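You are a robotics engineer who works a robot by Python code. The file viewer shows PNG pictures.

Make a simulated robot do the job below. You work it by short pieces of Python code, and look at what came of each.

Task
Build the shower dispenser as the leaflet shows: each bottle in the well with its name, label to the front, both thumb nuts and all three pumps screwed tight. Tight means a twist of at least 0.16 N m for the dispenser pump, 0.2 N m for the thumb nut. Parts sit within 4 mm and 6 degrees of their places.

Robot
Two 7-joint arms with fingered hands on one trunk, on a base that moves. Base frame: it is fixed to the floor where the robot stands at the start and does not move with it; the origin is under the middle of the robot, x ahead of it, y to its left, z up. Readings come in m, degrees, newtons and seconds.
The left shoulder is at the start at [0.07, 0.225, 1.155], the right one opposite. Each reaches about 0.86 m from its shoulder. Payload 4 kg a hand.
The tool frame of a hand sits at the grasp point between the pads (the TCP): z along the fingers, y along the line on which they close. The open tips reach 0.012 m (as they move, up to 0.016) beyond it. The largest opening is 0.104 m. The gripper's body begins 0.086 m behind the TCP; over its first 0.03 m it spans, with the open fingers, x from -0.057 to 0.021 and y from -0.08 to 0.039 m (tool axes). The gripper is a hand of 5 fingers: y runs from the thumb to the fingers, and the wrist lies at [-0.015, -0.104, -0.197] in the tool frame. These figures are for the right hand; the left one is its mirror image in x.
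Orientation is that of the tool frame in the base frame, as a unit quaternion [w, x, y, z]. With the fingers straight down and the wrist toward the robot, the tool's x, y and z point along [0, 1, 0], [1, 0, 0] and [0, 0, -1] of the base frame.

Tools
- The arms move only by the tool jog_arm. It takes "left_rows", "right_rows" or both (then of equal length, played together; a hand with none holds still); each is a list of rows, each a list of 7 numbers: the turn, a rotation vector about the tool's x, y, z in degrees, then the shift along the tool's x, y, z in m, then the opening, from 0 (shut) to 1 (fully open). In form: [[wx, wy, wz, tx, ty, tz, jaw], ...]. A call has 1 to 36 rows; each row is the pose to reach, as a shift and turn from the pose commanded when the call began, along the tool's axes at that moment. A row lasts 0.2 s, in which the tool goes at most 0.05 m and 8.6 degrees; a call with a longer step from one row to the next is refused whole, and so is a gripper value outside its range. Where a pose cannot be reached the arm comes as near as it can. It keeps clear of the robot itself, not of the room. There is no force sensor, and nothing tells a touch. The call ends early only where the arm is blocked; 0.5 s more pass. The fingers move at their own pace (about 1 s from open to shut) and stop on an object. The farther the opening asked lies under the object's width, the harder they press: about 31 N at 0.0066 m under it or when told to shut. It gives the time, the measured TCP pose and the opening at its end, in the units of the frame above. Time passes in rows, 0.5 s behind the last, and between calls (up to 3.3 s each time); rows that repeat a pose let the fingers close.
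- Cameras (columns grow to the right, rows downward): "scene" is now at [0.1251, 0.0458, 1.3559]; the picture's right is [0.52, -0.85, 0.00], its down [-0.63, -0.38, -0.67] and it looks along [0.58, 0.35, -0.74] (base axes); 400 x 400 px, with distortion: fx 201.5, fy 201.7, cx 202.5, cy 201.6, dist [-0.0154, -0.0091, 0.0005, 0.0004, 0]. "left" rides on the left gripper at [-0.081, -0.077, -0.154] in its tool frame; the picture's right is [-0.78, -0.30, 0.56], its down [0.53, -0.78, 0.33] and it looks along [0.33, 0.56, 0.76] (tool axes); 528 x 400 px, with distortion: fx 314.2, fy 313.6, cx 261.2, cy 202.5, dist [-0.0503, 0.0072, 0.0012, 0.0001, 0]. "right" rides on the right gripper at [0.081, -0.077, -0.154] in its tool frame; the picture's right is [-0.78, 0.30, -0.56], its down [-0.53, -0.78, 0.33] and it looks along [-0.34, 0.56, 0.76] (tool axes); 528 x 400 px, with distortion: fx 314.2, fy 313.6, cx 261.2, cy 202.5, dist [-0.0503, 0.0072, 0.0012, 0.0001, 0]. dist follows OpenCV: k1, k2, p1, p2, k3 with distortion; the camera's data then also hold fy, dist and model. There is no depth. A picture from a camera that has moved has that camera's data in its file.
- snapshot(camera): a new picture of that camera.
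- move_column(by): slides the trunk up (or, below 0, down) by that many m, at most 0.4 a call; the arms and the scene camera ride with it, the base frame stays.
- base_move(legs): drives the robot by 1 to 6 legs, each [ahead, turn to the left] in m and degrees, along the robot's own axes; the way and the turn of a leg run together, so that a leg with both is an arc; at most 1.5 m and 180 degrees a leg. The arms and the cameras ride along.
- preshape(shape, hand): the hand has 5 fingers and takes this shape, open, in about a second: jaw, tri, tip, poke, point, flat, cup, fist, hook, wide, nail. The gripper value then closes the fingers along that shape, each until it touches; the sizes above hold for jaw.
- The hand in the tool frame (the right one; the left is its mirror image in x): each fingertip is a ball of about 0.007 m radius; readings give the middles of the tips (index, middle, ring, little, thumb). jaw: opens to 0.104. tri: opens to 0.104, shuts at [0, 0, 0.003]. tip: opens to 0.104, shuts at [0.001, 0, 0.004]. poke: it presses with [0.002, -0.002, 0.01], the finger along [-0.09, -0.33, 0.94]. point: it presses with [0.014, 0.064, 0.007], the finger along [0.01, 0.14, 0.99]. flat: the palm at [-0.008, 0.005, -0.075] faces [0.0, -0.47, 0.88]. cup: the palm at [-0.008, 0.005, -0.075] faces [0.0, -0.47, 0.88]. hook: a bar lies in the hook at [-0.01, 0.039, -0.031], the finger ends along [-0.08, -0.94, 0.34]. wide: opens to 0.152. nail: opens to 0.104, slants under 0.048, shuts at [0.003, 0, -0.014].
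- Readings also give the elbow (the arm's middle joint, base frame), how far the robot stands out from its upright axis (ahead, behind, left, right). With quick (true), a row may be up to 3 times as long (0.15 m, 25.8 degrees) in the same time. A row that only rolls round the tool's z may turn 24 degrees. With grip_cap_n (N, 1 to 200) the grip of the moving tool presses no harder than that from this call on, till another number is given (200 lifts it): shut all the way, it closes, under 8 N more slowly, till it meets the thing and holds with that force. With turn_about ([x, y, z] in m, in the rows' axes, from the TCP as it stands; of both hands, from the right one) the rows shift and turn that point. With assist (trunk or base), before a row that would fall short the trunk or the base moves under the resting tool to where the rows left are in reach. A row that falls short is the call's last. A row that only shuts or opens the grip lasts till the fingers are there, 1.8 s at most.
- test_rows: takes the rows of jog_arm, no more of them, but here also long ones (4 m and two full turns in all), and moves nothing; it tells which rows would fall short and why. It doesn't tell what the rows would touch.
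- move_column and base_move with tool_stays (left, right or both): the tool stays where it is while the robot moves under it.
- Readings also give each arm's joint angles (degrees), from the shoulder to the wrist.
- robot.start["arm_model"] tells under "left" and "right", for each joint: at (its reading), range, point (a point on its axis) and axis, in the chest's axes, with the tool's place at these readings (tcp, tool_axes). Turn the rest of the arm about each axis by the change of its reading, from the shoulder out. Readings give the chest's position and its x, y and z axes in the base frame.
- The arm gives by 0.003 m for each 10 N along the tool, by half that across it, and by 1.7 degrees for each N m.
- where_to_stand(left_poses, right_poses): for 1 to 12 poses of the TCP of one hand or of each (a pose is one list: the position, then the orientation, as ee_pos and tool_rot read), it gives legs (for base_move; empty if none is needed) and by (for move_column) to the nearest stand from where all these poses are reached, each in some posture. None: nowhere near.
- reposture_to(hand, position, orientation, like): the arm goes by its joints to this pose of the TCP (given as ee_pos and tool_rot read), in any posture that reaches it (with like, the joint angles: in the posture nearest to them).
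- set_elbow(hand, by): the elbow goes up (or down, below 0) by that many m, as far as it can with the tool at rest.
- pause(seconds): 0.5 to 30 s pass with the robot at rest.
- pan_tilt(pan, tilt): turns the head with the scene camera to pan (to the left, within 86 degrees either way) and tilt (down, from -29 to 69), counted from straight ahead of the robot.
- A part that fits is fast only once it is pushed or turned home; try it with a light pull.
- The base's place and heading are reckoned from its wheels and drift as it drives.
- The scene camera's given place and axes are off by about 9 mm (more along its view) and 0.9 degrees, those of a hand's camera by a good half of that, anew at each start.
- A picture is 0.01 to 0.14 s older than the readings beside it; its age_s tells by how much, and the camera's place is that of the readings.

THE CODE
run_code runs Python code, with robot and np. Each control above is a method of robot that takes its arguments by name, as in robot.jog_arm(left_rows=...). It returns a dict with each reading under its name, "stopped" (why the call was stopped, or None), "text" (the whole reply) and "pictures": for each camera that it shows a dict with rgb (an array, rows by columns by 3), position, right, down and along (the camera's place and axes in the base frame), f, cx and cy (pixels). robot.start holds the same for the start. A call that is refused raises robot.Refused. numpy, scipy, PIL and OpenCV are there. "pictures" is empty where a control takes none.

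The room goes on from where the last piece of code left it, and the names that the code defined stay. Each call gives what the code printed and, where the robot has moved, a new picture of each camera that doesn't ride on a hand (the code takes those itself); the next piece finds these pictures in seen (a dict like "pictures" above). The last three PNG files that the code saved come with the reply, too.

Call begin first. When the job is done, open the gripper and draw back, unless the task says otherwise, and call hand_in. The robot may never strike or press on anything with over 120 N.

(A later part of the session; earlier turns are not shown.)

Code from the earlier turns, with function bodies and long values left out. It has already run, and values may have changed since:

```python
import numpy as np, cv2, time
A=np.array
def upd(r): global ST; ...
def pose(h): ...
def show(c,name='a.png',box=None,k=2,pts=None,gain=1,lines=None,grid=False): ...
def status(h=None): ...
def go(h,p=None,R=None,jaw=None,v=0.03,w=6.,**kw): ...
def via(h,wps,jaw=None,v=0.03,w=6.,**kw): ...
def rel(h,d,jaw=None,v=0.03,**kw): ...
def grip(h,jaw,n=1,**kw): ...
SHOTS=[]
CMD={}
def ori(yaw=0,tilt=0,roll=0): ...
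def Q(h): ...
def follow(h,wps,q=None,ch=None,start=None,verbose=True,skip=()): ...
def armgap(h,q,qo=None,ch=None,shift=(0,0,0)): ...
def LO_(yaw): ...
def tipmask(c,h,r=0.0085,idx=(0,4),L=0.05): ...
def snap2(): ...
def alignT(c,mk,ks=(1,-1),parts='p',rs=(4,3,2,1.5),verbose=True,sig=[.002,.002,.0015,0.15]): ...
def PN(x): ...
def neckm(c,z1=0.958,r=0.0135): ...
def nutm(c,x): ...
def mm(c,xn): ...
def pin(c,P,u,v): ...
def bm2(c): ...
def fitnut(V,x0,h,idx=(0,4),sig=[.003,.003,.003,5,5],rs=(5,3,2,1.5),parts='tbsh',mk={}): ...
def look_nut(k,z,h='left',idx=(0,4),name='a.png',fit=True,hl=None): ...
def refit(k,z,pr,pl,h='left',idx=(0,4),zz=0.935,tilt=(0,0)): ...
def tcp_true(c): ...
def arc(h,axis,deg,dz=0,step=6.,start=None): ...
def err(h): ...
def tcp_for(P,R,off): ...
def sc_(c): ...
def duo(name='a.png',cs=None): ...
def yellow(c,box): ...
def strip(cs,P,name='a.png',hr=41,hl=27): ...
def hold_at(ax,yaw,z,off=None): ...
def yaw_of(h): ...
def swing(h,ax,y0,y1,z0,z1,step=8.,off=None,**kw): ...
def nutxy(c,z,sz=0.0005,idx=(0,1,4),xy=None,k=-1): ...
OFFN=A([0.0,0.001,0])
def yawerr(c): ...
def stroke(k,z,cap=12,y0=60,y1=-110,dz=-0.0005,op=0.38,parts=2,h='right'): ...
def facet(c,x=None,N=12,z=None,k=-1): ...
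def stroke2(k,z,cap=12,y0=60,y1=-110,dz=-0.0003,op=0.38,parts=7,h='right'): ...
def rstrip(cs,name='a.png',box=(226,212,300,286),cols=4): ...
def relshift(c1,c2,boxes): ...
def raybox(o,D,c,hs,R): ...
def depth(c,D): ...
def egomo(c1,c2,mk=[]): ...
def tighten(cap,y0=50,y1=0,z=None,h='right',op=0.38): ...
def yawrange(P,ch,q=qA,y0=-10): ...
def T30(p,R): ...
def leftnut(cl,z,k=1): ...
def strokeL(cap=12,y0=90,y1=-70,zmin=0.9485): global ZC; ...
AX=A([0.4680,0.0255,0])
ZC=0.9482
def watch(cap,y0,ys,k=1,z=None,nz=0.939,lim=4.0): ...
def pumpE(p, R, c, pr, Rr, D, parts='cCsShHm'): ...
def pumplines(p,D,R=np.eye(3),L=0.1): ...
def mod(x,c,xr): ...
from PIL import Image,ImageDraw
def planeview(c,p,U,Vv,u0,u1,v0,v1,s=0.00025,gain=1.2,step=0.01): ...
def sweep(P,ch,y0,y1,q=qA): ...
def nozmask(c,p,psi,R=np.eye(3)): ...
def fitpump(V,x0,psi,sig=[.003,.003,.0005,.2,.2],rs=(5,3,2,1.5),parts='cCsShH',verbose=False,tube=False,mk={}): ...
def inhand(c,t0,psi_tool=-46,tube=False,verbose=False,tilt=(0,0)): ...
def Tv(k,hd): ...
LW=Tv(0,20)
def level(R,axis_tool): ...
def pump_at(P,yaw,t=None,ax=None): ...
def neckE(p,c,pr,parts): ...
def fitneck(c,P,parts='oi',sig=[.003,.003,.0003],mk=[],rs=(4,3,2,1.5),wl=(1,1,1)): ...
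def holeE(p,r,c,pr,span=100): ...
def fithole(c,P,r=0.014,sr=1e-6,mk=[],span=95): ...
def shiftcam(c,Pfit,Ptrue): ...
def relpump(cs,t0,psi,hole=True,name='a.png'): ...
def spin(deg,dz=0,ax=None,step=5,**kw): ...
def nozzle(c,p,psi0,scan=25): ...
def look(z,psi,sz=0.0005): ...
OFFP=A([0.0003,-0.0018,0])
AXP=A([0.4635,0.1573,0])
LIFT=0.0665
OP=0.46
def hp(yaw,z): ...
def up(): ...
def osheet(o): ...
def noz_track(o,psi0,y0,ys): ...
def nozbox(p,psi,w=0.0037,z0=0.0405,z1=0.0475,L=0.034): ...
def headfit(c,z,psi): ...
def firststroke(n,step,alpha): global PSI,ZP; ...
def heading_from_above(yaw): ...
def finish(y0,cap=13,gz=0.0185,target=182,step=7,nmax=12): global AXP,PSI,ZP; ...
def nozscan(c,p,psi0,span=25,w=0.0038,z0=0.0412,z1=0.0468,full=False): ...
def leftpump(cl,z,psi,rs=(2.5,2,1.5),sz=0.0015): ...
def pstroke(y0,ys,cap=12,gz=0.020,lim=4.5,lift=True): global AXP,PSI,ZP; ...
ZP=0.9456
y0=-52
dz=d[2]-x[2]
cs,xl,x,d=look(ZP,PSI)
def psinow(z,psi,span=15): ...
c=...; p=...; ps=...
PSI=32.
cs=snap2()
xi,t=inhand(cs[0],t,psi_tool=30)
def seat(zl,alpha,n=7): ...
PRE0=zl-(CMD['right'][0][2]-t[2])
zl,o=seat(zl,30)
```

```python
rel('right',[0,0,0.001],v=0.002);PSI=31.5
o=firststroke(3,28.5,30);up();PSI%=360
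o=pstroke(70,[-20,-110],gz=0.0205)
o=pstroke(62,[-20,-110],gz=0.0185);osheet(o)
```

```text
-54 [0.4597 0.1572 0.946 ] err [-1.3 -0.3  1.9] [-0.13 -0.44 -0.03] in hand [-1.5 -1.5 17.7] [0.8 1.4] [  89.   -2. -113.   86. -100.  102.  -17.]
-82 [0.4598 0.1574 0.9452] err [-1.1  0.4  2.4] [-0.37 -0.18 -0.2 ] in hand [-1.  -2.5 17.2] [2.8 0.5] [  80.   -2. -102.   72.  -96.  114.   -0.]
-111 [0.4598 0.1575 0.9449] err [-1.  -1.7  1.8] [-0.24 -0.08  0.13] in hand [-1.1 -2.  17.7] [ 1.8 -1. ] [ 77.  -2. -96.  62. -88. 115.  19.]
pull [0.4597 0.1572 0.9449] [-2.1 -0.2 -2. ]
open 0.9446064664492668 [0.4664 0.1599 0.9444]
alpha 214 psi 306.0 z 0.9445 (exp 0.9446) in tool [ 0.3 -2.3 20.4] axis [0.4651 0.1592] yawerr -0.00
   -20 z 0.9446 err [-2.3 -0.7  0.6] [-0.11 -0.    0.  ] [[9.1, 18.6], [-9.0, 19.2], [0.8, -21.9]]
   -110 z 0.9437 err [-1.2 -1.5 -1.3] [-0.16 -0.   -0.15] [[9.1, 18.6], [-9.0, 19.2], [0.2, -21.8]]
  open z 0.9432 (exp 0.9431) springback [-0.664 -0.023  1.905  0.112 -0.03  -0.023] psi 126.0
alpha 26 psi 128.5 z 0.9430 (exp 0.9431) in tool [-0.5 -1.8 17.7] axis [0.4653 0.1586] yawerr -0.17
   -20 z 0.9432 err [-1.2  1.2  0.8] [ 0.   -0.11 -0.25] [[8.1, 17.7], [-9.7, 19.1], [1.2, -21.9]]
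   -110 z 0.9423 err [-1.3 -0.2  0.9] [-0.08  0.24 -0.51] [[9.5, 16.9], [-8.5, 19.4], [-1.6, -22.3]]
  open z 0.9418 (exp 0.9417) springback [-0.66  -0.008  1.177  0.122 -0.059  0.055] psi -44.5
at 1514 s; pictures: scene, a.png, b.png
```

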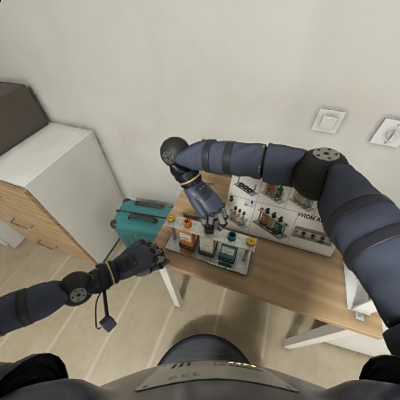

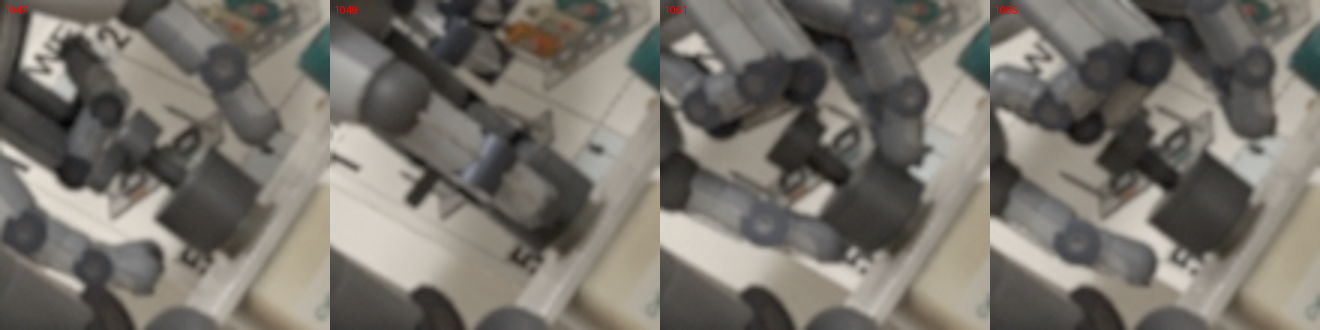

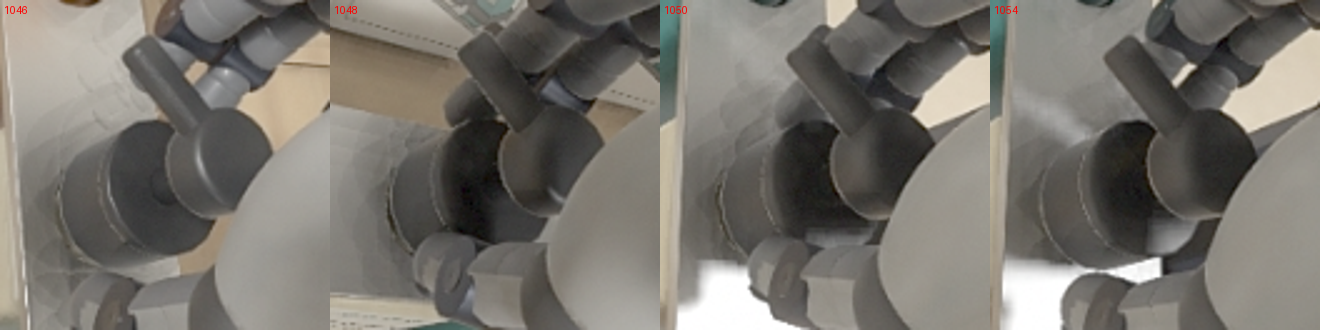

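```python
o=pstroke(70,[-20,-110],gz=0.0205)
o=pstroke(68,[-20,-110],gz=0.0185);osheet(o);print(PSI,ZP)
```

```text
alpha 204 psi 315.5 z 0.9417 (exp 0.9417) in tool [-1.1 -1.1 19.7] axis [0.4656 0.1587] yawerr -0.26
   -20 z 0.9416 err [-2.3  0.5  0.7] [-0.11 -0.23  0.11] [[8.6, 18.1], [-7.6, 19.0], [0.3, -22.4]]
   -110 z 0.9407 err [-1.9  0.1  0.2] [-0.33  0.32 -0.36] [[9.2, 19.6], [-7.6, 19.0], [0.3, -22.4]]
  open z 0.9403 (exp 0.9402) springback [-0.205 -0.043  1.09   0.059 -0.013 -0.015] psi 135.5
alpha 22 psi 144.0 z 0.9406 (exp 0.9403) in tool [ 1.1 -2.1 19. ] axis [0.4655 0.1588] yawerr -0.00
   -20 z 0.9393 err [-3.2 -1.4  1.1] [ 0.   -0.23  0.  ] [[9.4, 16.8], [-8.4, 15.5], [0.9, -22.9]]
   -110 z 0.9390 err [-3.5 -1.4  1.1] [-0.33  0.16 -0.26] [[9.1, 17.1], [-8.4, 15.5], [-1.2, -23.2]]
  open z 0.9384 (exp 0.9388) springback [ 0.214  0.108  0.689  0.063 -0.036 -0.047] psi -30.5
329.5 0.9386630863142733
at 1555 s; pictures: scene, a.png, b.png
```

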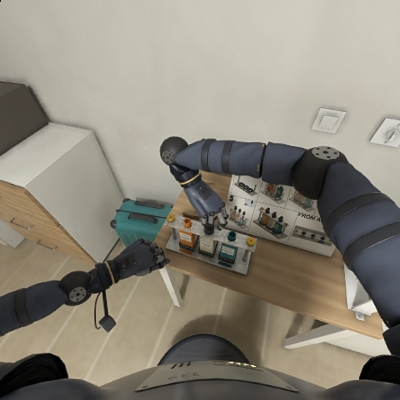

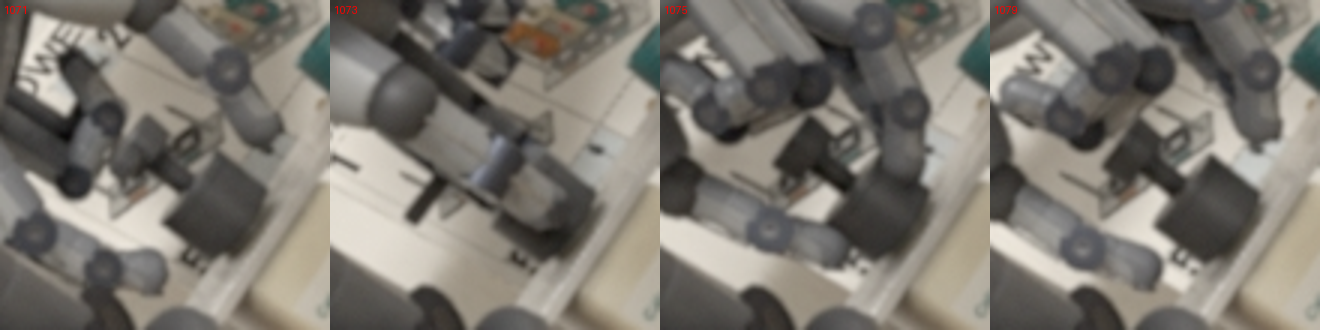

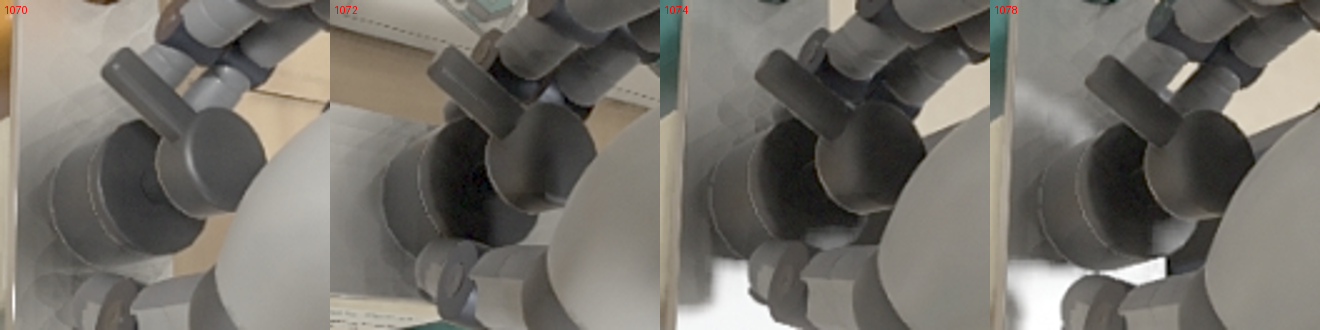

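```python
o=pstroke(65,[0,-40,-50,-60],gz=0.0205)
swing('right',AXP,yaw_of('right'),80,ZP+LIFT,ZP+LIFT,off=OFFP)
cs,xl,x,d=look(ZP,PSI);PSI=nozscan(cs[0],x[:3],PSI+3,20);print('psi',PSI)
def finish(y0,cap=13,gz=0.0185,step=6,nmax=12,lagstop=0.75,amin=-60):
    global PSI,ZP,AXP
    swing('right',AXP,yaw_of('right'),y0,ZP+LIFT,ZP+LIFT,off=OFFP)
    go('right',*hp(y0,ZP+0.034),v=0.01)
    cs,xl,x,d=look(ZP,PSI);AXP[:2]=0.5*AXP[:2]+0.5*d[:2];dz=d[2]-x[2]
    go('right',*hp(y0,ZP+dz+gz),v=0.005);e0=err('right')[0];ye=err('right')[1][2]
    cs,xl,x,d=look(ZP,PSI);t=pose('right')[1].T@(x[:3]-tcp_true(cs[0]));out=[cs];PSI=nozscan(cs[0],x[:3],PSI,12)
    print(f'psi {PSI} z {xl[2]:.4f} in tool {(t*1000).round(1)} yawerr {ye:.2f}')
    grip('right',0.0,grip_cap_n=cap)
    for i in range(nmax):
        spin(-step,-0.003*step/360,step=3,tol=0.012)
        cs=snap2();out.append(cs);p=headfit(cs[0],ZP,PSI);PSI=nozscan(cs[0],p,PSI-13,20);T=A(ST['right_fingertips']);e=err('right')
        print('  yaw',round(yaw_of('right'),1),'psi',PSI,'err',e[0].round(1),'yawerr',round(e[1][2],2),(T[[0,1,4],:2]*1000).round(1).tolist())
        if np.linalg.norm((e[0]-e0)[:2])>4.0 or e[1][2]+0.25>lagstop or yaw_of('right')+90-PSI<amin: break
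    robot.pause(seconds=0.5);ca=snap2();grip('right',OP);cs,xl,x,d=look(ZP,PSI);out.append(cs);PSI=nozscan(cs[0],x[:3],PSI,20)
    print(f'  open z {xl[2]:.4f} springback',egomo(ca[0],cs[0])[0],'yawerr',err('right')[1][2].round(2),'psi',PSI)
    show(cs[0],'c.png',box=(200,190,320,310),k=7,gain=2.5,lines=nozbox(x[:3],PSI))
    up();return out
o=finish(82);osheet(o)
```

```text
alpha 186 psi 329.5 z 0.9383 (exp 0.9387) in tool [-0.4 -2.2 21.1] axis [0.4659 0.1596] yawerr -0.09
   0 z 0.9394 err [-3.1 -0.2  0.4] [0.05 0.36 0.16] [[9.6, 18.8], [-9.0, 18.1], [1.5, -22.1]]
   -40 z 0.9388 err [-4.3 -0.2  1.5] [ 0.06  0.34 -0.17] [[9.6, 18.8], [-9.0, 18.1], [0.5, -20.2]]
   -50 z 0.9385 err [-4.2 -0.5  1.3] [-0.17  0.28 -0.18] [[9.6, 18.8], [-9.0, 18.1], [0.5, -20.2]]
   -60 z 0.9379 err [-3.6 -0.3  1.2] [0.15 0.07 0.02] [[7.7, 19.0], [-9.0, 18.1], [0.1, -22.4]]
  open z 0.9378 (exp 0.9376) springback [ 0.121 -0.057  0.14  -0.076 -0.038 -0.032] psi 204.5
psi 205.5
psi 206.0 z 0.9375 in tool [-0.2 -2.2 18. ] yawerr -0.00
  yaw 76.0 psi 206.0 err [-3.6  1.1  0.6] yawerr 0.1 [[8.9, 18.3], [-7.6, 18.5], [-1.1, -22.0]]
  yaw 70.0 psi 206.0 err [-3.7  0.9  0.9] yawerr 0.15 [[9.4, 17.0], [-9.1, 17.8], [-3.1, -22.2]]
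  yaw 64.0 psi 206.5 err [-2.2  1.3  0.4] yawerr 0.4 [[9.4, 17.0], [-9.1, 17.8], [-3.1, -22.2]]
  yaw 58.0 psi 206.0 err [-3.   1.6  0.6] yawerr 0.67 [[9.5, 17.0], [-9.1, 17.8], [-3.2, -22.0]]
  open z 0.9372 springback [ 0.27   0.295 -0.185  0.005 -0.013 -0.635] yawerr -0.16 psi 206.5
at 1591 s; pictures: scene, c.png, a.png, b.png
```

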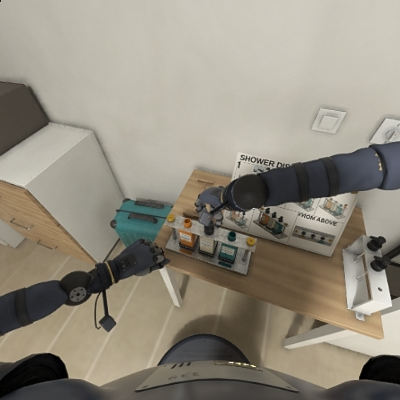

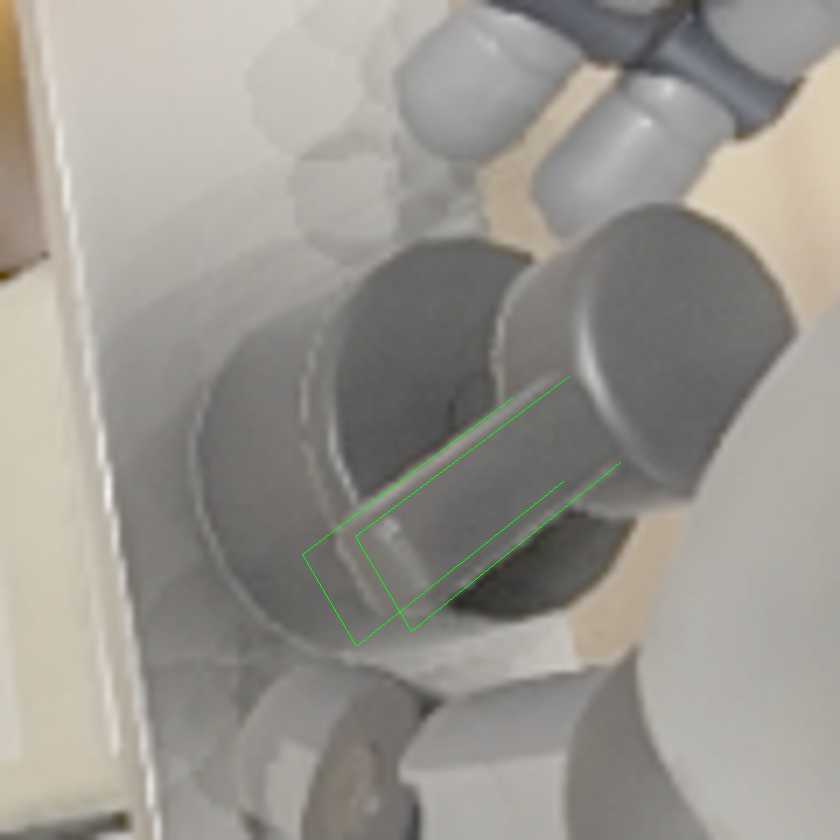

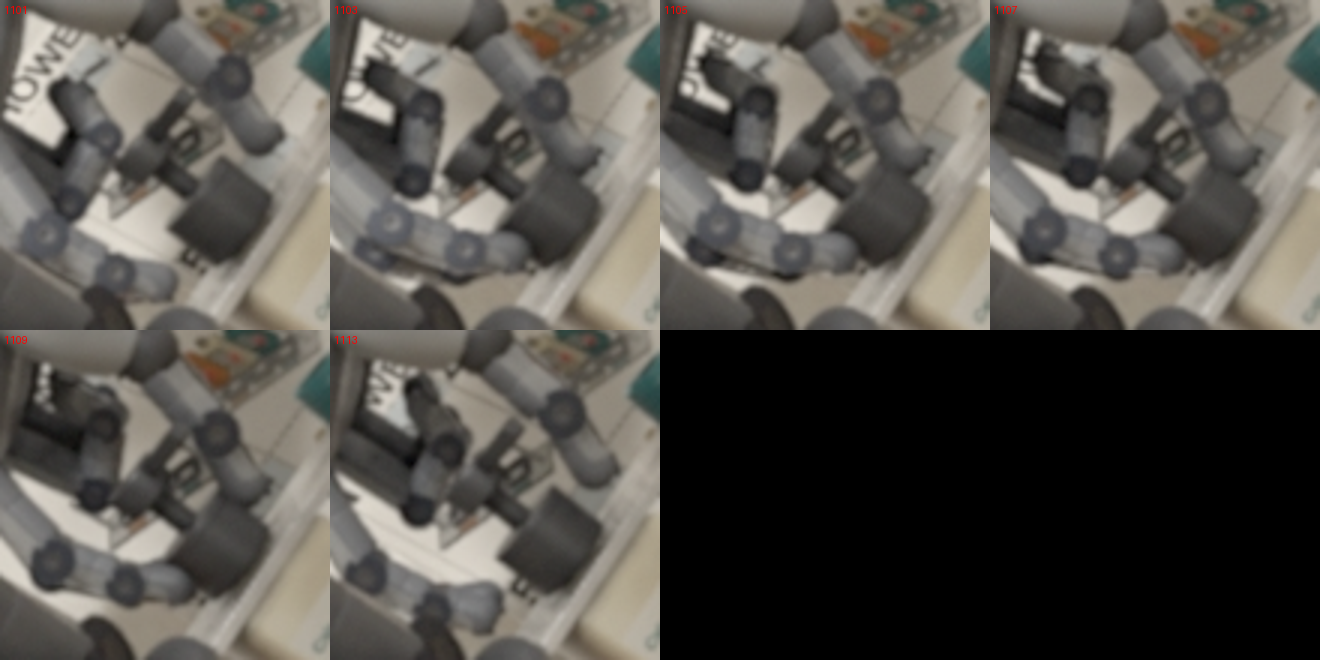

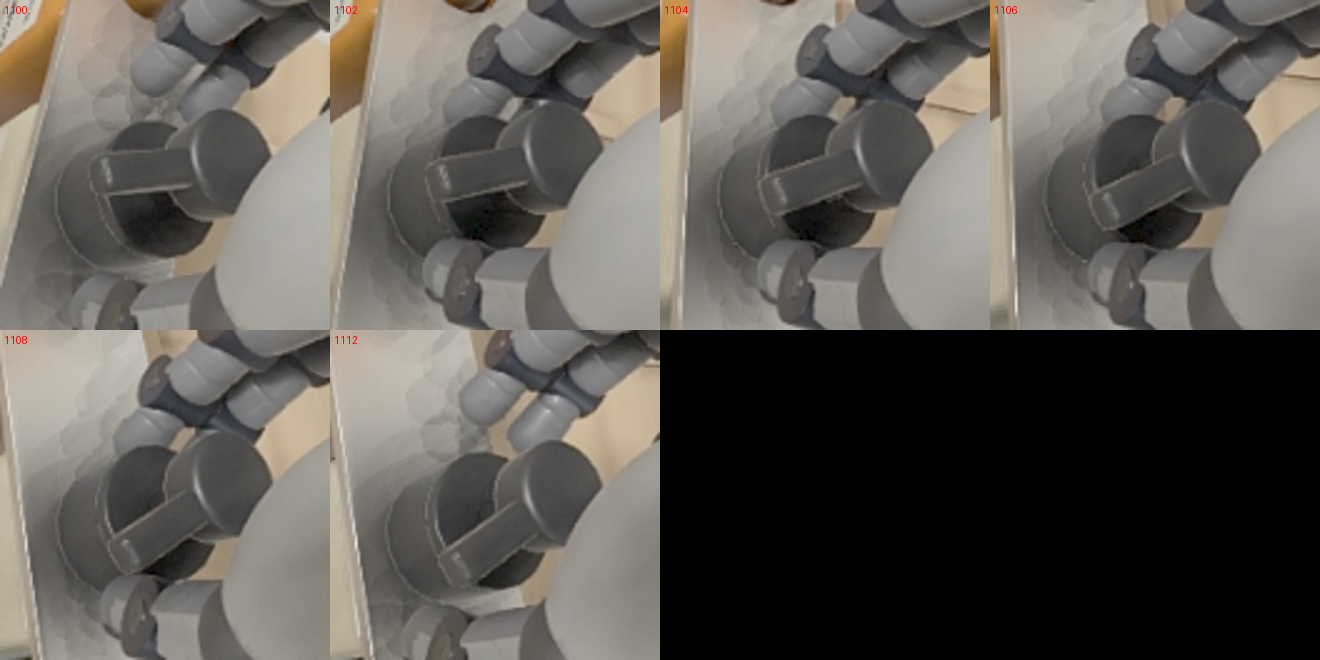

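```python
def home(y0,cap=15,gz=0.0195,step=5,nmax=14):
    global PSI,ZP,AXP
    al=(y0+90-PSI+90)%360-90;assert 195<=al<=235 or -10<al<40,al
    swing('right',AXP,yaw_of('right'),y0,ZP+LIFT,ZP+LIFT,off=OFFP)
    go('right',*hp(y0,ZP+0.034),v=0.01)
    cs,xl,x,d=look(ZP,PSI);AXP[:2]=0.5*AXP[:2]+0.5*d[:2];dz=d[2]-x[2]
    go('right',*hp(y0,ZP+dz+gz),v=0.005);e0=err('right')[0];ye=err('right')[1][2]
    cs,xl,x,d=look(ZP,PSI);t=pose('right')[1].T@(x[:3]-tcp_true(cs[0]));out=[cs]
    print(f'alpha {al} z {xl[2]:.4f} in tool {(t*1000).round(1)} yawerr {ye:.2f} err',e0.round(1))
    grip('right',0.0,grip_cap_n=cap)
    for i in range(nmax):
        spin(-step,-0.003*step/360*0.5,step=2.5,tol=0.012)
        cs=snap2();out.append(cs);T=A(ST['right_fingertips']);e=err('right')
        print('  yaw',round(yaw_of('right'),1),'err',e[0].round(1),'yawerr',round(e[1][2],2),(T[[0,1,4],:2]*1000).round(1).tolist())
        if np.linalg.norm((e[0]-e0)[:2])>4.0 or e[1][2]>0.85: break
    robot.pause(seconds=0.5);ca=snap2();grip('right',OP);cs=snap2();out.append(cs)
    print(f'  springback',egomo(ca[0],cs[0])[0],'yawerr',err('right')[1][2].round(2))
    up();return out
ZP=0.9375
o=home(-32)
swing('right',AXP,yaw_of('right'),65,ZP+LIFT,ZP+LIFT,off=OFFP)
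cs,xl,x,d=look(ZP,PSI);PSI=nozscan(cs[0],x[:3],185,40);print('psi',PSI,xl[:3])
osheet(o);show(cs[0],'c.png',box=(160,190,280,310),k=7,gain=2.5,lines=nozbox(x[:3],PSI))
```

```text
alpha 211.5 z 0.9373 in tool [ 0.3 -1.7 21.1] yawerr -0.01 err [-1.6 -1.7  0.4]
  yaw -37.0 err [-1.8 -1.4 -0.4] yawerr 0.02 [[9.1, 18.0], [-8.5, 17.4], [0.0, -22.2]]
  yaw -42.0 err [-1.5 -1.  -0.2] yawerr 0.4 [[9.1, 18.0], [-8.4, 19.1], [-2.4, -22.4]]
  yaw -47.0 err [-1.9 -0.8 -0.4] yawerr 0.51 [[9.1, 18.0], [-10.2, 18.1], [-2.4, -22.4]]
  yaw -52.0 err [-3.8 -0.9 -0.5] yawerr 0.42 [[9.4, 17.8], [-9.4, 15.8], [-1.6, -20.4]]
  yaw -57.0 err [-3.8 -0.6 -0.5] yawerr 0.35 [[10.4, 17.6], [-9.4, 15.8], [-2.3, -21.0]]
  yaw -62.0 err [-3.3 -0.3 -0.6] yawerr 0.56 [[10.2, 17.5], [-9.2, 17.1], [-2.4, -21.8]]
  yaw -67.0 err [-3.7 -0.8 -0.2] yawerr 0.53 [[8.4, 18.1], [-9.0, 16.3], [-2.4, -21.8]]
  yaw -72.0 err [-3.5 -0.7 -0.3] yawerr 0.67 [[8.4, 18.1], [-8.9, 17.5], [-3.1, -21.9]]
  yaw -77.0 err [-3.4 -0.6  0.1] yawerr 0.63 [[8.4, 18.1], [-8.9, 17.5], [-5.8, -21.9]]
  yaw -82.0 err [-3.  -0.5  0. ] yawerr 0.83 [[8.4, 18.1], [-8.9, 17.5], [-5.6, -20.4]]
  yaw -87.0 err [-6.5 -0.2 -0.4] yawerr 0.45 [[7.5, 19.2], [-9.3, 13.0], [-4.3, -20.3]]
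  springback [ 3.602 -0.616 -0.105 -0.042 -0.07  -0.514] yawerr -0.13
psi 206.5 [0.4601 0.1582 0.9374]
at 1615 s; pictures: scene, a.png, b.png, c.png
```

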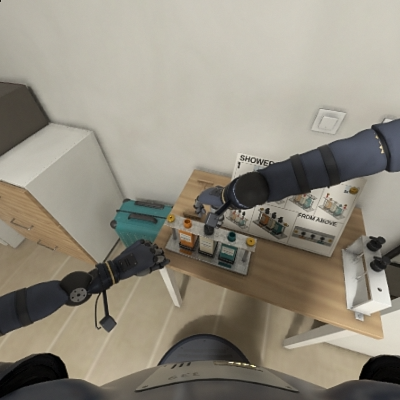

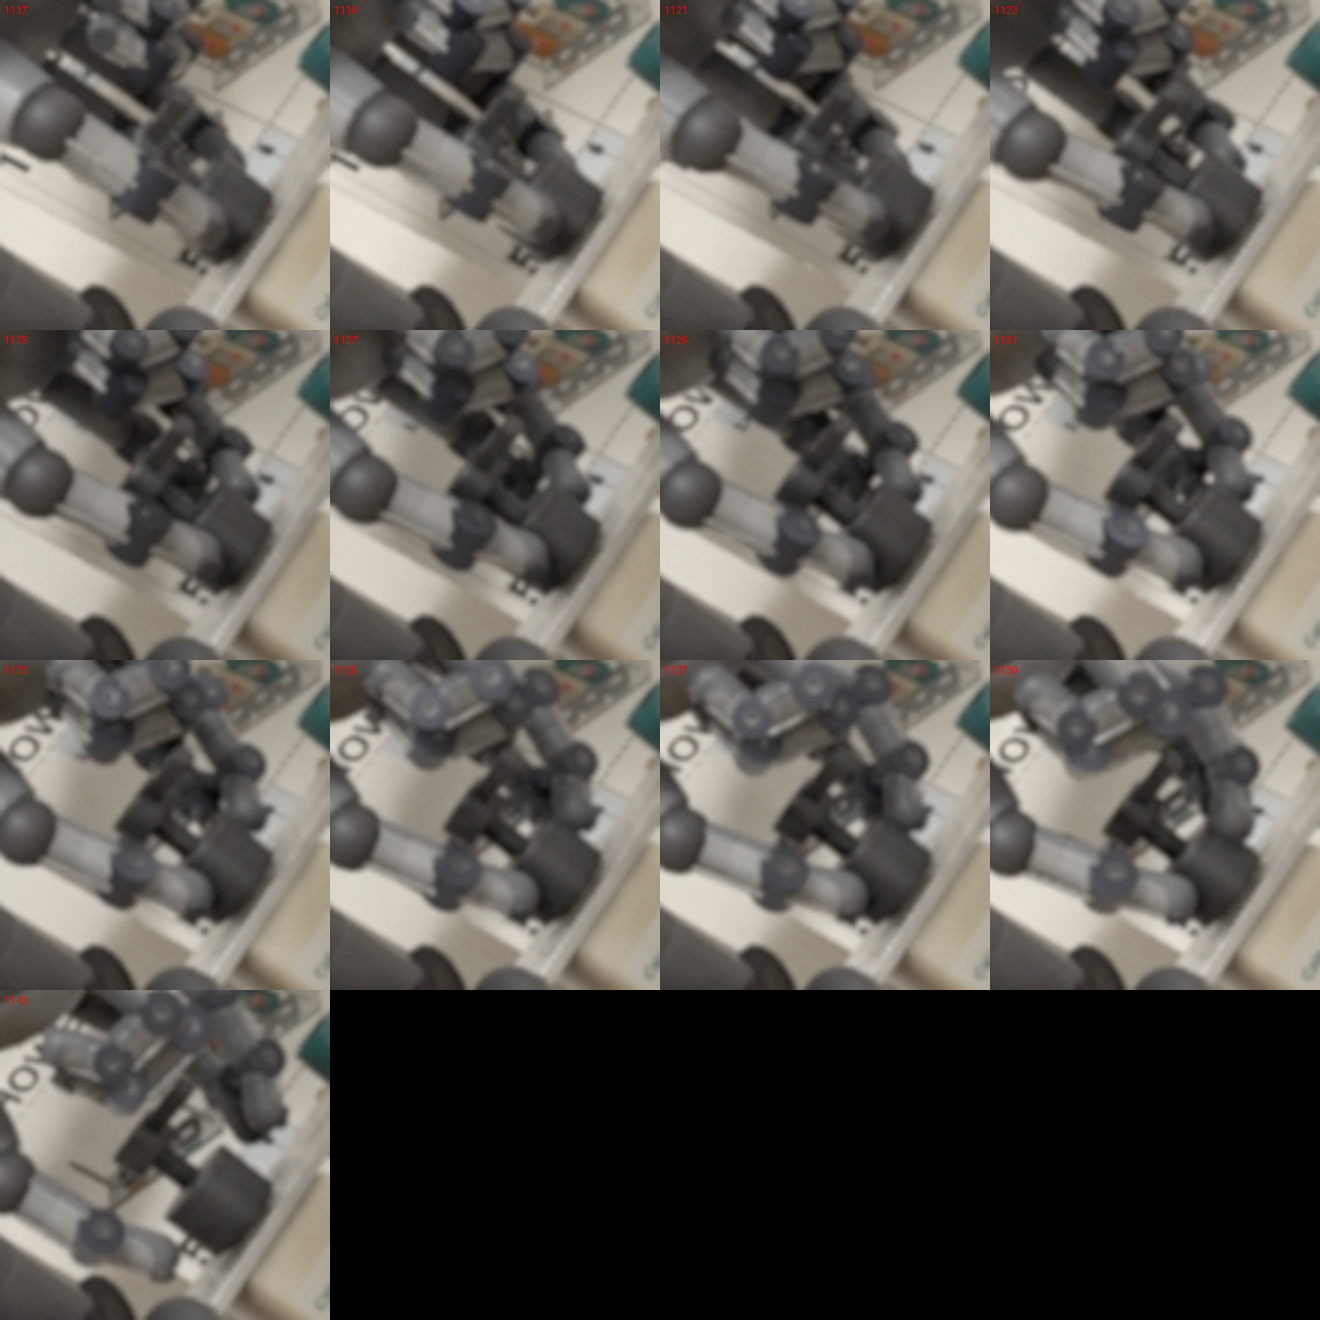

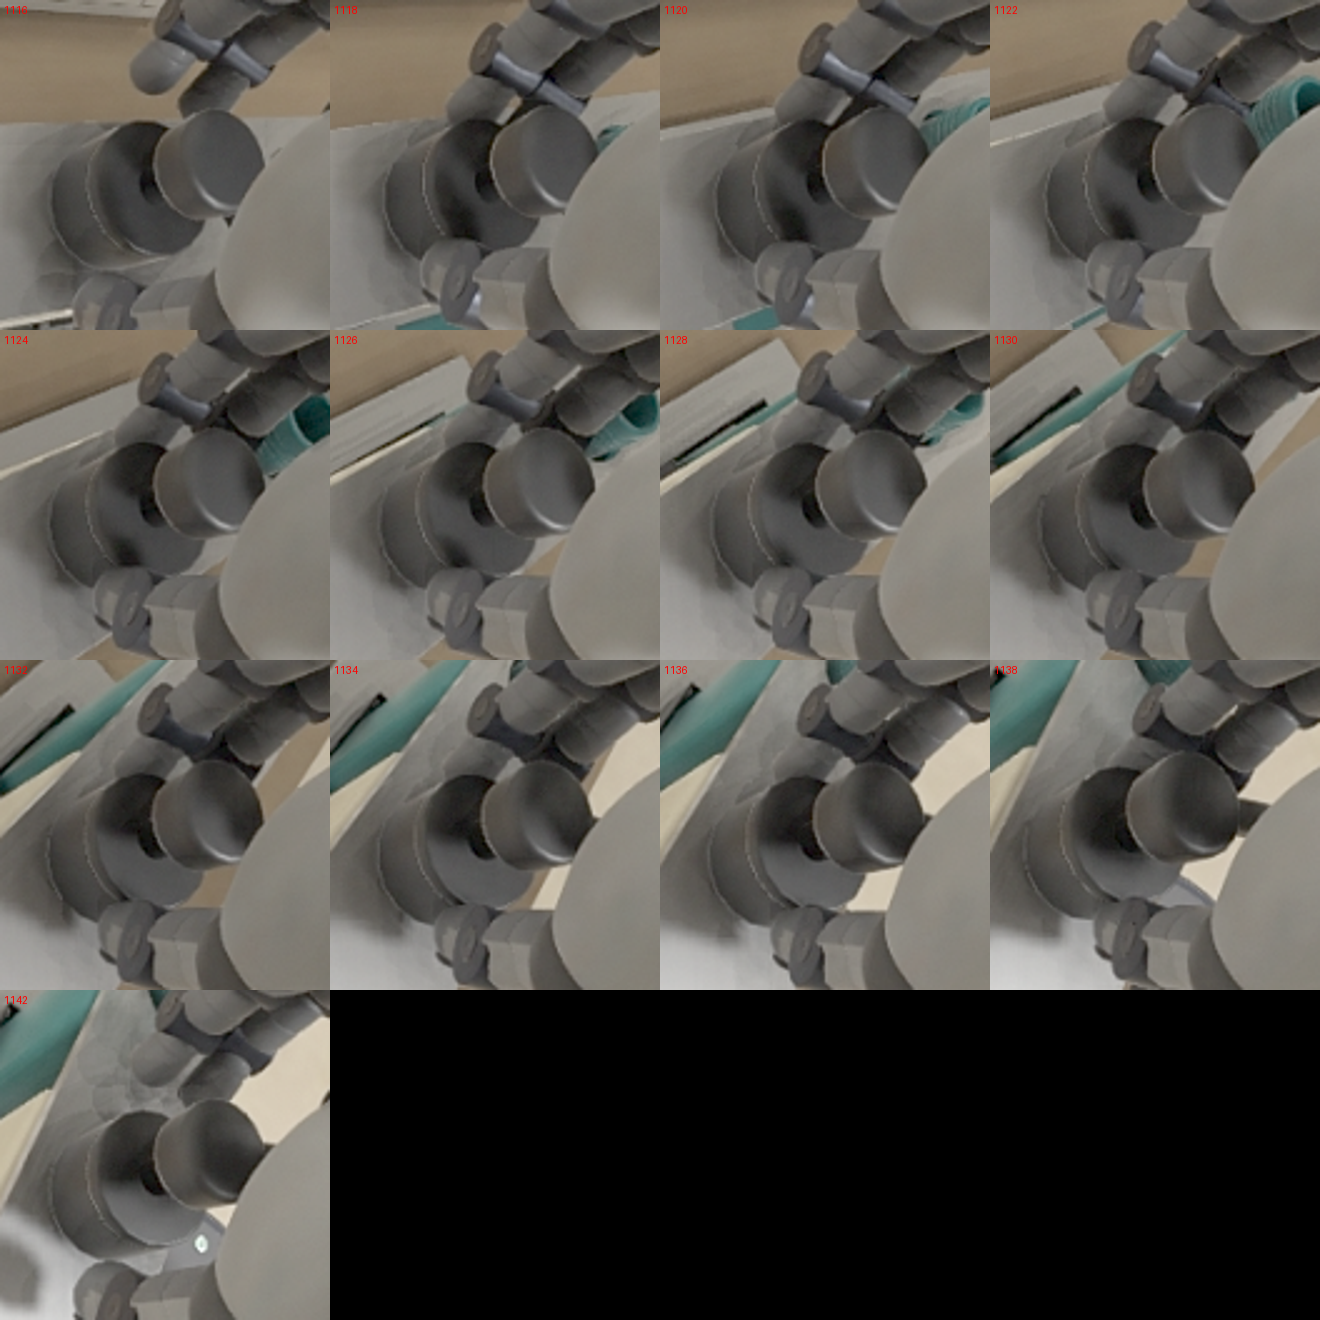

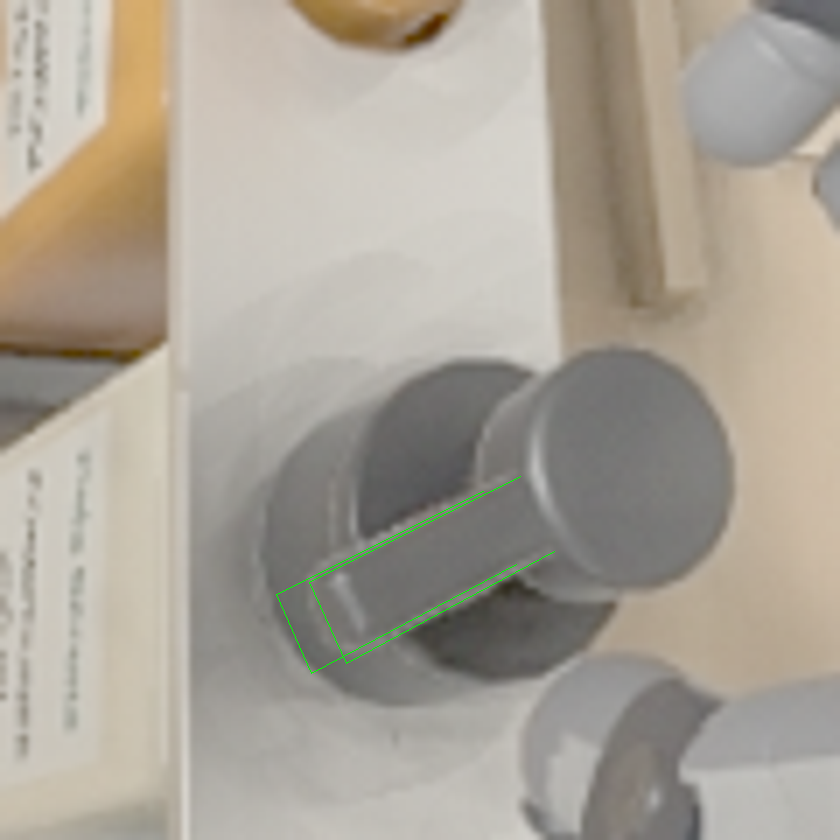

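```python
S={s['id']:s for s in SHOTS}
def nutview(c,k,z=0.939,s=0.0001):
    x=nutxy(c,z,0.001,xy=[0.458,0.2955] if k==1 else [0.4667,0.026],k=k)
    im=planeview(c,x[:3]+[0,0,0.0105],A([0,-1.,0]),A([-1.,0,0]),-0.0165,0.0165,-0.0165,0.0165,s=s,gain=1.5,step=1)
    d=ImageDraw.Draw(im);d.text((4,14),f"{c['id']} yaw {np.degrees(np.arctan2(c['poses']['right'][1][1,1],c['poses']['right'][1][0,1])):.0f} ph {facet(c,x)[0][14][1]}",fill=(255,0,0));return im
def grid(ims,name,cols=4):
    w,h=ims[0].size;sh=Image.new('RGB',(w*cols,h*((len(ims)+cols-1)//cols)))
    for j,im in enumerate(ims): sh.paste(im,(w*(j%cols),h*(j//cols)))
    sh.save(name)
ids=[i for i in range(411,450) if S[i]['cam']=='right'];print(ids)
grid([nutview(S[i],1) for i in ids[:12]],'a.png');grid([nutview(S[i],1) for i in ids[12:]],'b.png')
```

```text
[411, 413, 415, 417, 419, 421, 423, 425, 427, 429, 431, 433, 435, 437, 439, 441, 443, 445, 447, 449]
at 1615 s; pictures: a.png, b.png
```

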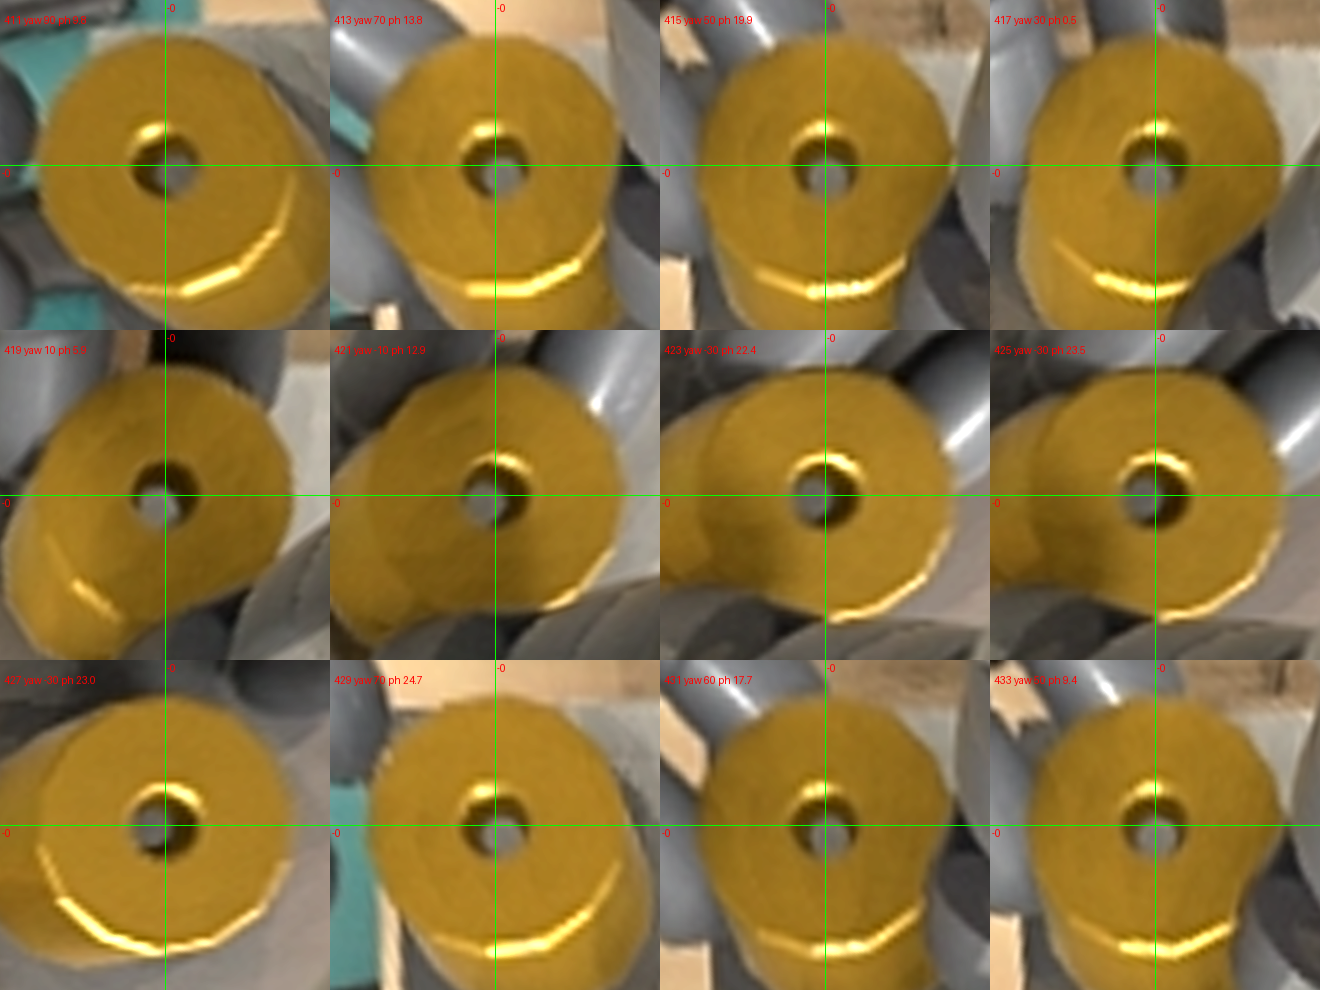

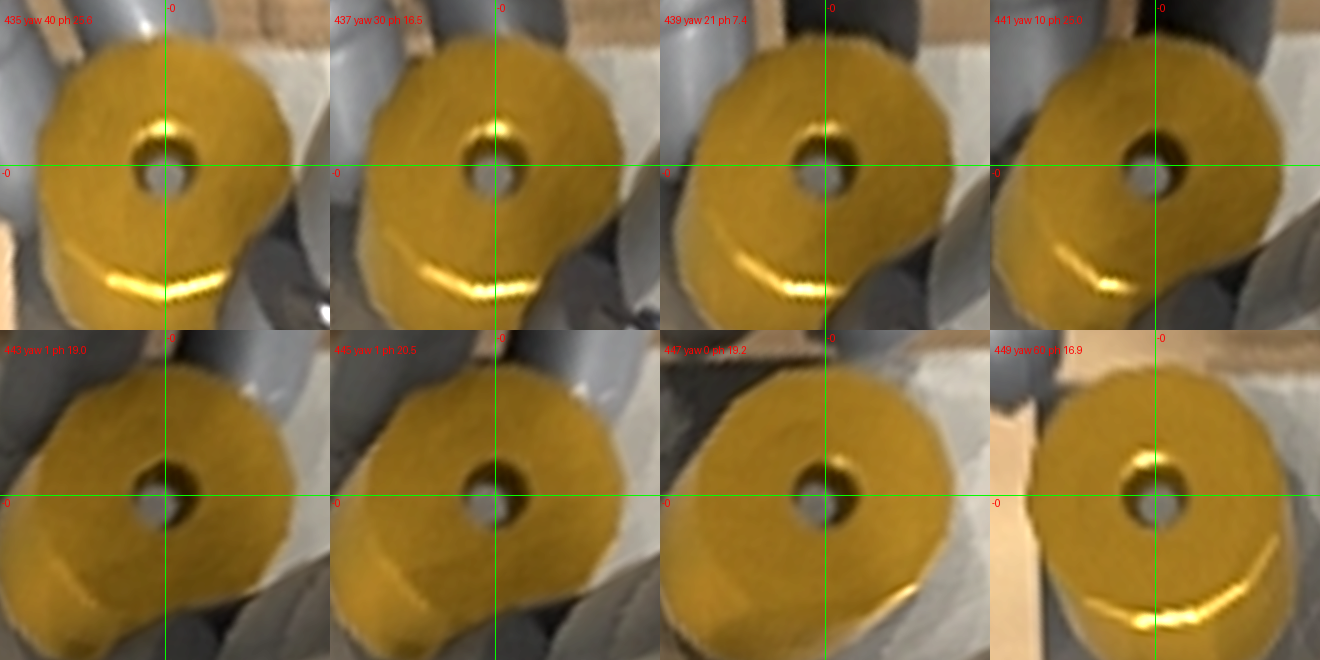

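```python
LP=(A([0.22,0.54,1.08]),ori(-40))
follow('left',[LW[1],LW[0],LP])
via('left',[LW[1],LW[0],LP],v=0.025)
grip('right',0.38)
go('right',A([0.464,0.17,1.03]),ori(60),v=0.015)
wps=[(A([0.461,0.295,1.02]),ori(60)),(A([0.461,0.295,0.975]),ori(60))]
follow('right',wps)
for w in wps: go('right',*w,v=0.015)
print(armgap('right',Q('right')))
c=snap2()[0];x=nutxy(c,0.9385,0.001,xy=[0.4585,0.2955],k=1);d=x[:3]-tcp_true(c)+CMD['right'][0];print(x,d,facet(c,x)[0][14])
show(c,'a.png');status()
```

```text
[ 27  75 -47 127 100 -30 -56] err 0.0 m 16 el [-0.05  0.55  1.21] [('palm-disp', 0.096), ('wrist-disp', 0.151), ('palm-table', 0.192)]
   [ 47  69 -43 111 103 -71 -49] err 0.0 m 20 el [-0.    0.56  1.22] [('palm-disp', 0.135), ('wrist-disp', 0.189), ('palm-table', 0.263)]
   [ 39 104 -52 108 132 -57 -68] err 0.0 m 32 el [-0.14  0.53  1.35] [('palm-disp', 0.19), ('wrist-disp', 0.266), ('palm-table', 0.314)]
   [  94    8 -109   93 -121   49 -118] err 0.0 m 29 el [ 0.48 -0.09  1.31] [('palm-disp', 0.1), ('wrist-disp', 0.14), ('palm-strut', 0.177)]
   [  88    7 -109   91 -127   48 -117] err 0.0 m 30 el [ 0.48 -0.09  1.28] [('palm-disp', 0.055), ('wrist-disp', 0.095), ('cam-disp', 0.153)]
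(0.21352587816590318, 'cam/palm')
[ 0.4602  0.2945  0.9384  0.0019 -0.0036] [0.4626 0.2946 0.9382] (np.float64(0.05), np.float64(7.9))
left p [0.2194 0.5396 1.0809] z [ 0.  0. -1.] y [ 0.766 -0.643  0.   ] w 0.0959 q [121.7, 102.5, -119.3, 108.1, -65.2, 72.0, 122.8] elb [-0.15   0.528  1.261]
right p [0.4594 0.2939 0.9756] z [-0.003 -0.005 -1.   ] y [ 0.5    0.866 -0.006] w 0.0386 q [93.3, 4.7, -115.9, 90.7, -124.5, 43.2, -112.0] elb [ 0.475 -0.079  1.305]
t 1626.2 chest [0.0163 0.0023 1.295 ]
at 1626 s; pictures: scene, a.png
```

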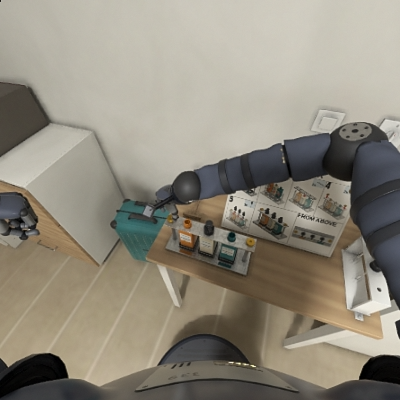

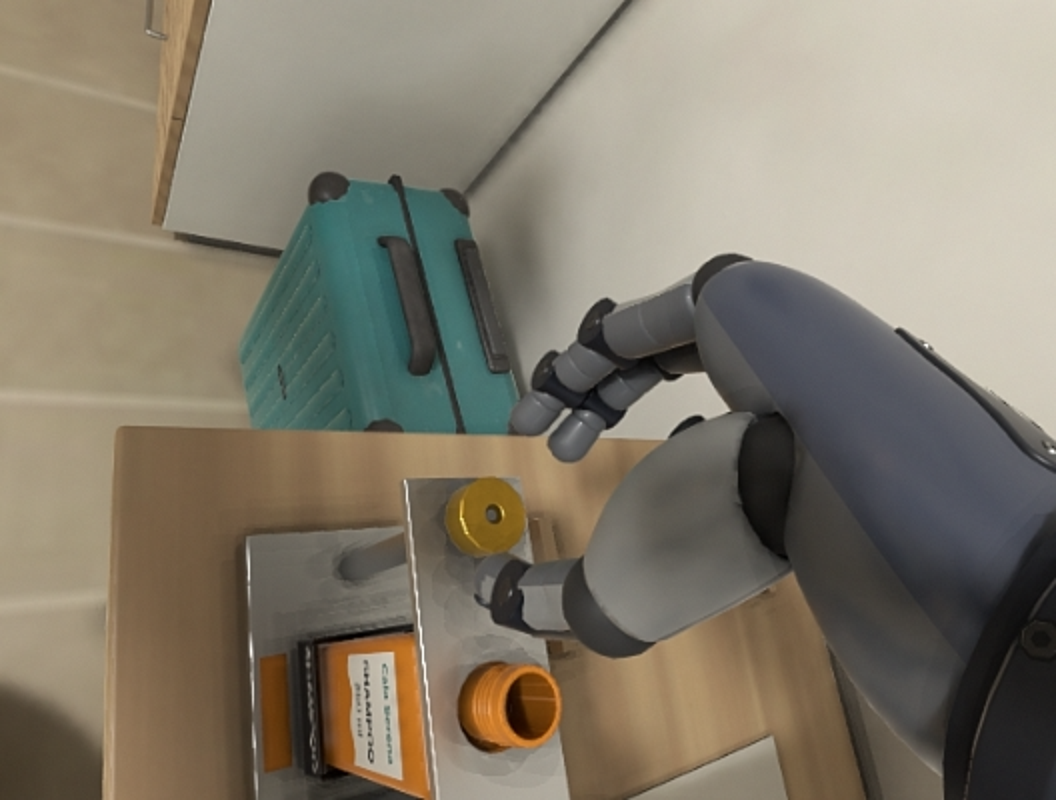

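```python
NXY={1:[0.4595,0.295],-1:[0.4667,0.026]}
def nutlook(k):
    c=snap2()[0];x=nutxy(c,0.9385,0.0004,xy=NXY[k],k=k);t=c['poses']['right'][1].T@(x[:3]-tcp_true(c));return c,x,t
def nstroke(k,cap,y0,y1,step=7,gz=0.0098):
    global AX,OFFN,ZC
    OFFN=A([0,-0.0003,0]);grip('right',0.38);swing('right',AX,yaw_of('right'),y0,CMD['right'][0][2],ZC) if abs(yaw_of('right')-y0)>0.5 else go('right',*hold_at(AX,y0,ZC),v=0.006)
    for i in range(2):
        c,x,t=nutlook(k);d=c['poses']['right'][1]@(t-OFFN-[0,0,gz])
        if np.linalg.norm(d[:2])<0.0007 and abs(d[2])<0.001: break
        AX[:2]+=0.7*d[:2];ZC+=0.6*d[2];go('right',*hold_at(AX,y0,ZC),v=0.004)
    c,x,t=nutlook(k);ph0=facet(c,x)[0][14];ye=err('right')[1][2];e0=err('right')[0];out=[c]
    print('open',(t*1000).round(1),'ph',ph0[1],'yawerr',ye.round(2),'AX',AX[:2],ZC)
    grip('right',0.0,grip_cap_n=cap);y=y0
    while y>y1+0.1:
        swing('right',AX,y,y-step,ZC,ZC,step=3.5,tol=0.012);y-=step
        c,x,t=nutlook(k);out.append(c);T=A(ST['right_fingertips']);e=err('right');f=facet(c,x)[0][14]
        print(f'  {y:.0f} ph {f[1]} ({f[0]}) t {(t*1000).round(1)} derr {(e[0]-e0).round(1)} yawerr {e[1][2]:.2f}',(T[[0,1,4],:2]*1000).round(1).tolist())
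        if np.linalg.norm(t[:2])>0.0045: break
        OFFN[:2]+=0.5*(t[:2]-OFFN[:2]);OFFN[:2]=np.clip(OFFN[:2],-0.002,0.002)
    robot.pause(seconds=0.5);ca=snap2()[0];grip('right',0.38);c,x,t=nutlook(k);out.append(c)
    print('  open ph',facet(c,x)[0][14][1],'springback',egomo(ca,c)[0],'yawerr',err('right')[1][2].round(2))
    OFFN=A([0,-0.0003,0]);swing('right',AX,y,y0,ZC,ZC);c,x,t=nutlook(k);out.append(c);print('  back at',y0,'ph',facet(c,x)[0][14][1],'was',ph0[1])
    return out
AX=A([0.4622,0.2944,0]);ZC=0.9485;OFFN=A([0,-0.0003,0])
go('right',*hold_at(AX,60,ZC+0.002),v=0.006)
o=nstroke(1,22,70,-7)
grid([nutview(c,1,0.9385,s=0.000125) for c in o],'a.png',cols=5)
```

```text
open [ 0.3 -0.7 10. ] ph 2.6 yawerr -0.26 AX [0.4627 0.2942] 0.9478143996101955
  63 ph 1.5 (0.012) t [-0.4 -0.2 10.6] derr [-0.7  0.3  0.7] yawerr 0.06 [[8.6, 13.6], [-10.5, 12.3], [-2.5, -17.1]]
  56 ph 9.0 (0.078) t [ 0.2 -0.7  9.3] derr [-0.3  0.1  0.5] yawerr 0.25 [[8.6, 13.6], [-8.4, 12.7], [-4.7, -17.5]]
  49 ph 3.8 (0.118) t [-0.4 -0.3 10.6] derr [-0.7  0.1  0.7] yawerr 0.13 [[9.3, 12.1], [-8.0, 14.2], [-5.1, -17.8]]
  42 ph 4.0 (0.075) t [ 2.  -0.6 10.5] derr [ 1.  -2.3 -0.5] yawerr 0.21 [[10.0, 13.4], [-7.8, 12.1], [-3.0, -16.1]]
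  35 ph 25.7 (0.05) t [7.9 0.2 9.7] derr [ 2.1 -6.9 -0.5] yawerr -0.09 [[8.0, 16.0], [-9.2, 3.6], [0.5, -15.7]]
  open ph 4.4 springback [-3.113  5.813  1.863  0.403  0.385  0.058] yawerr -0.2
  back at 70 ph 2.6 was 2.6
at 1639 s; pictures: scene, a.png
```

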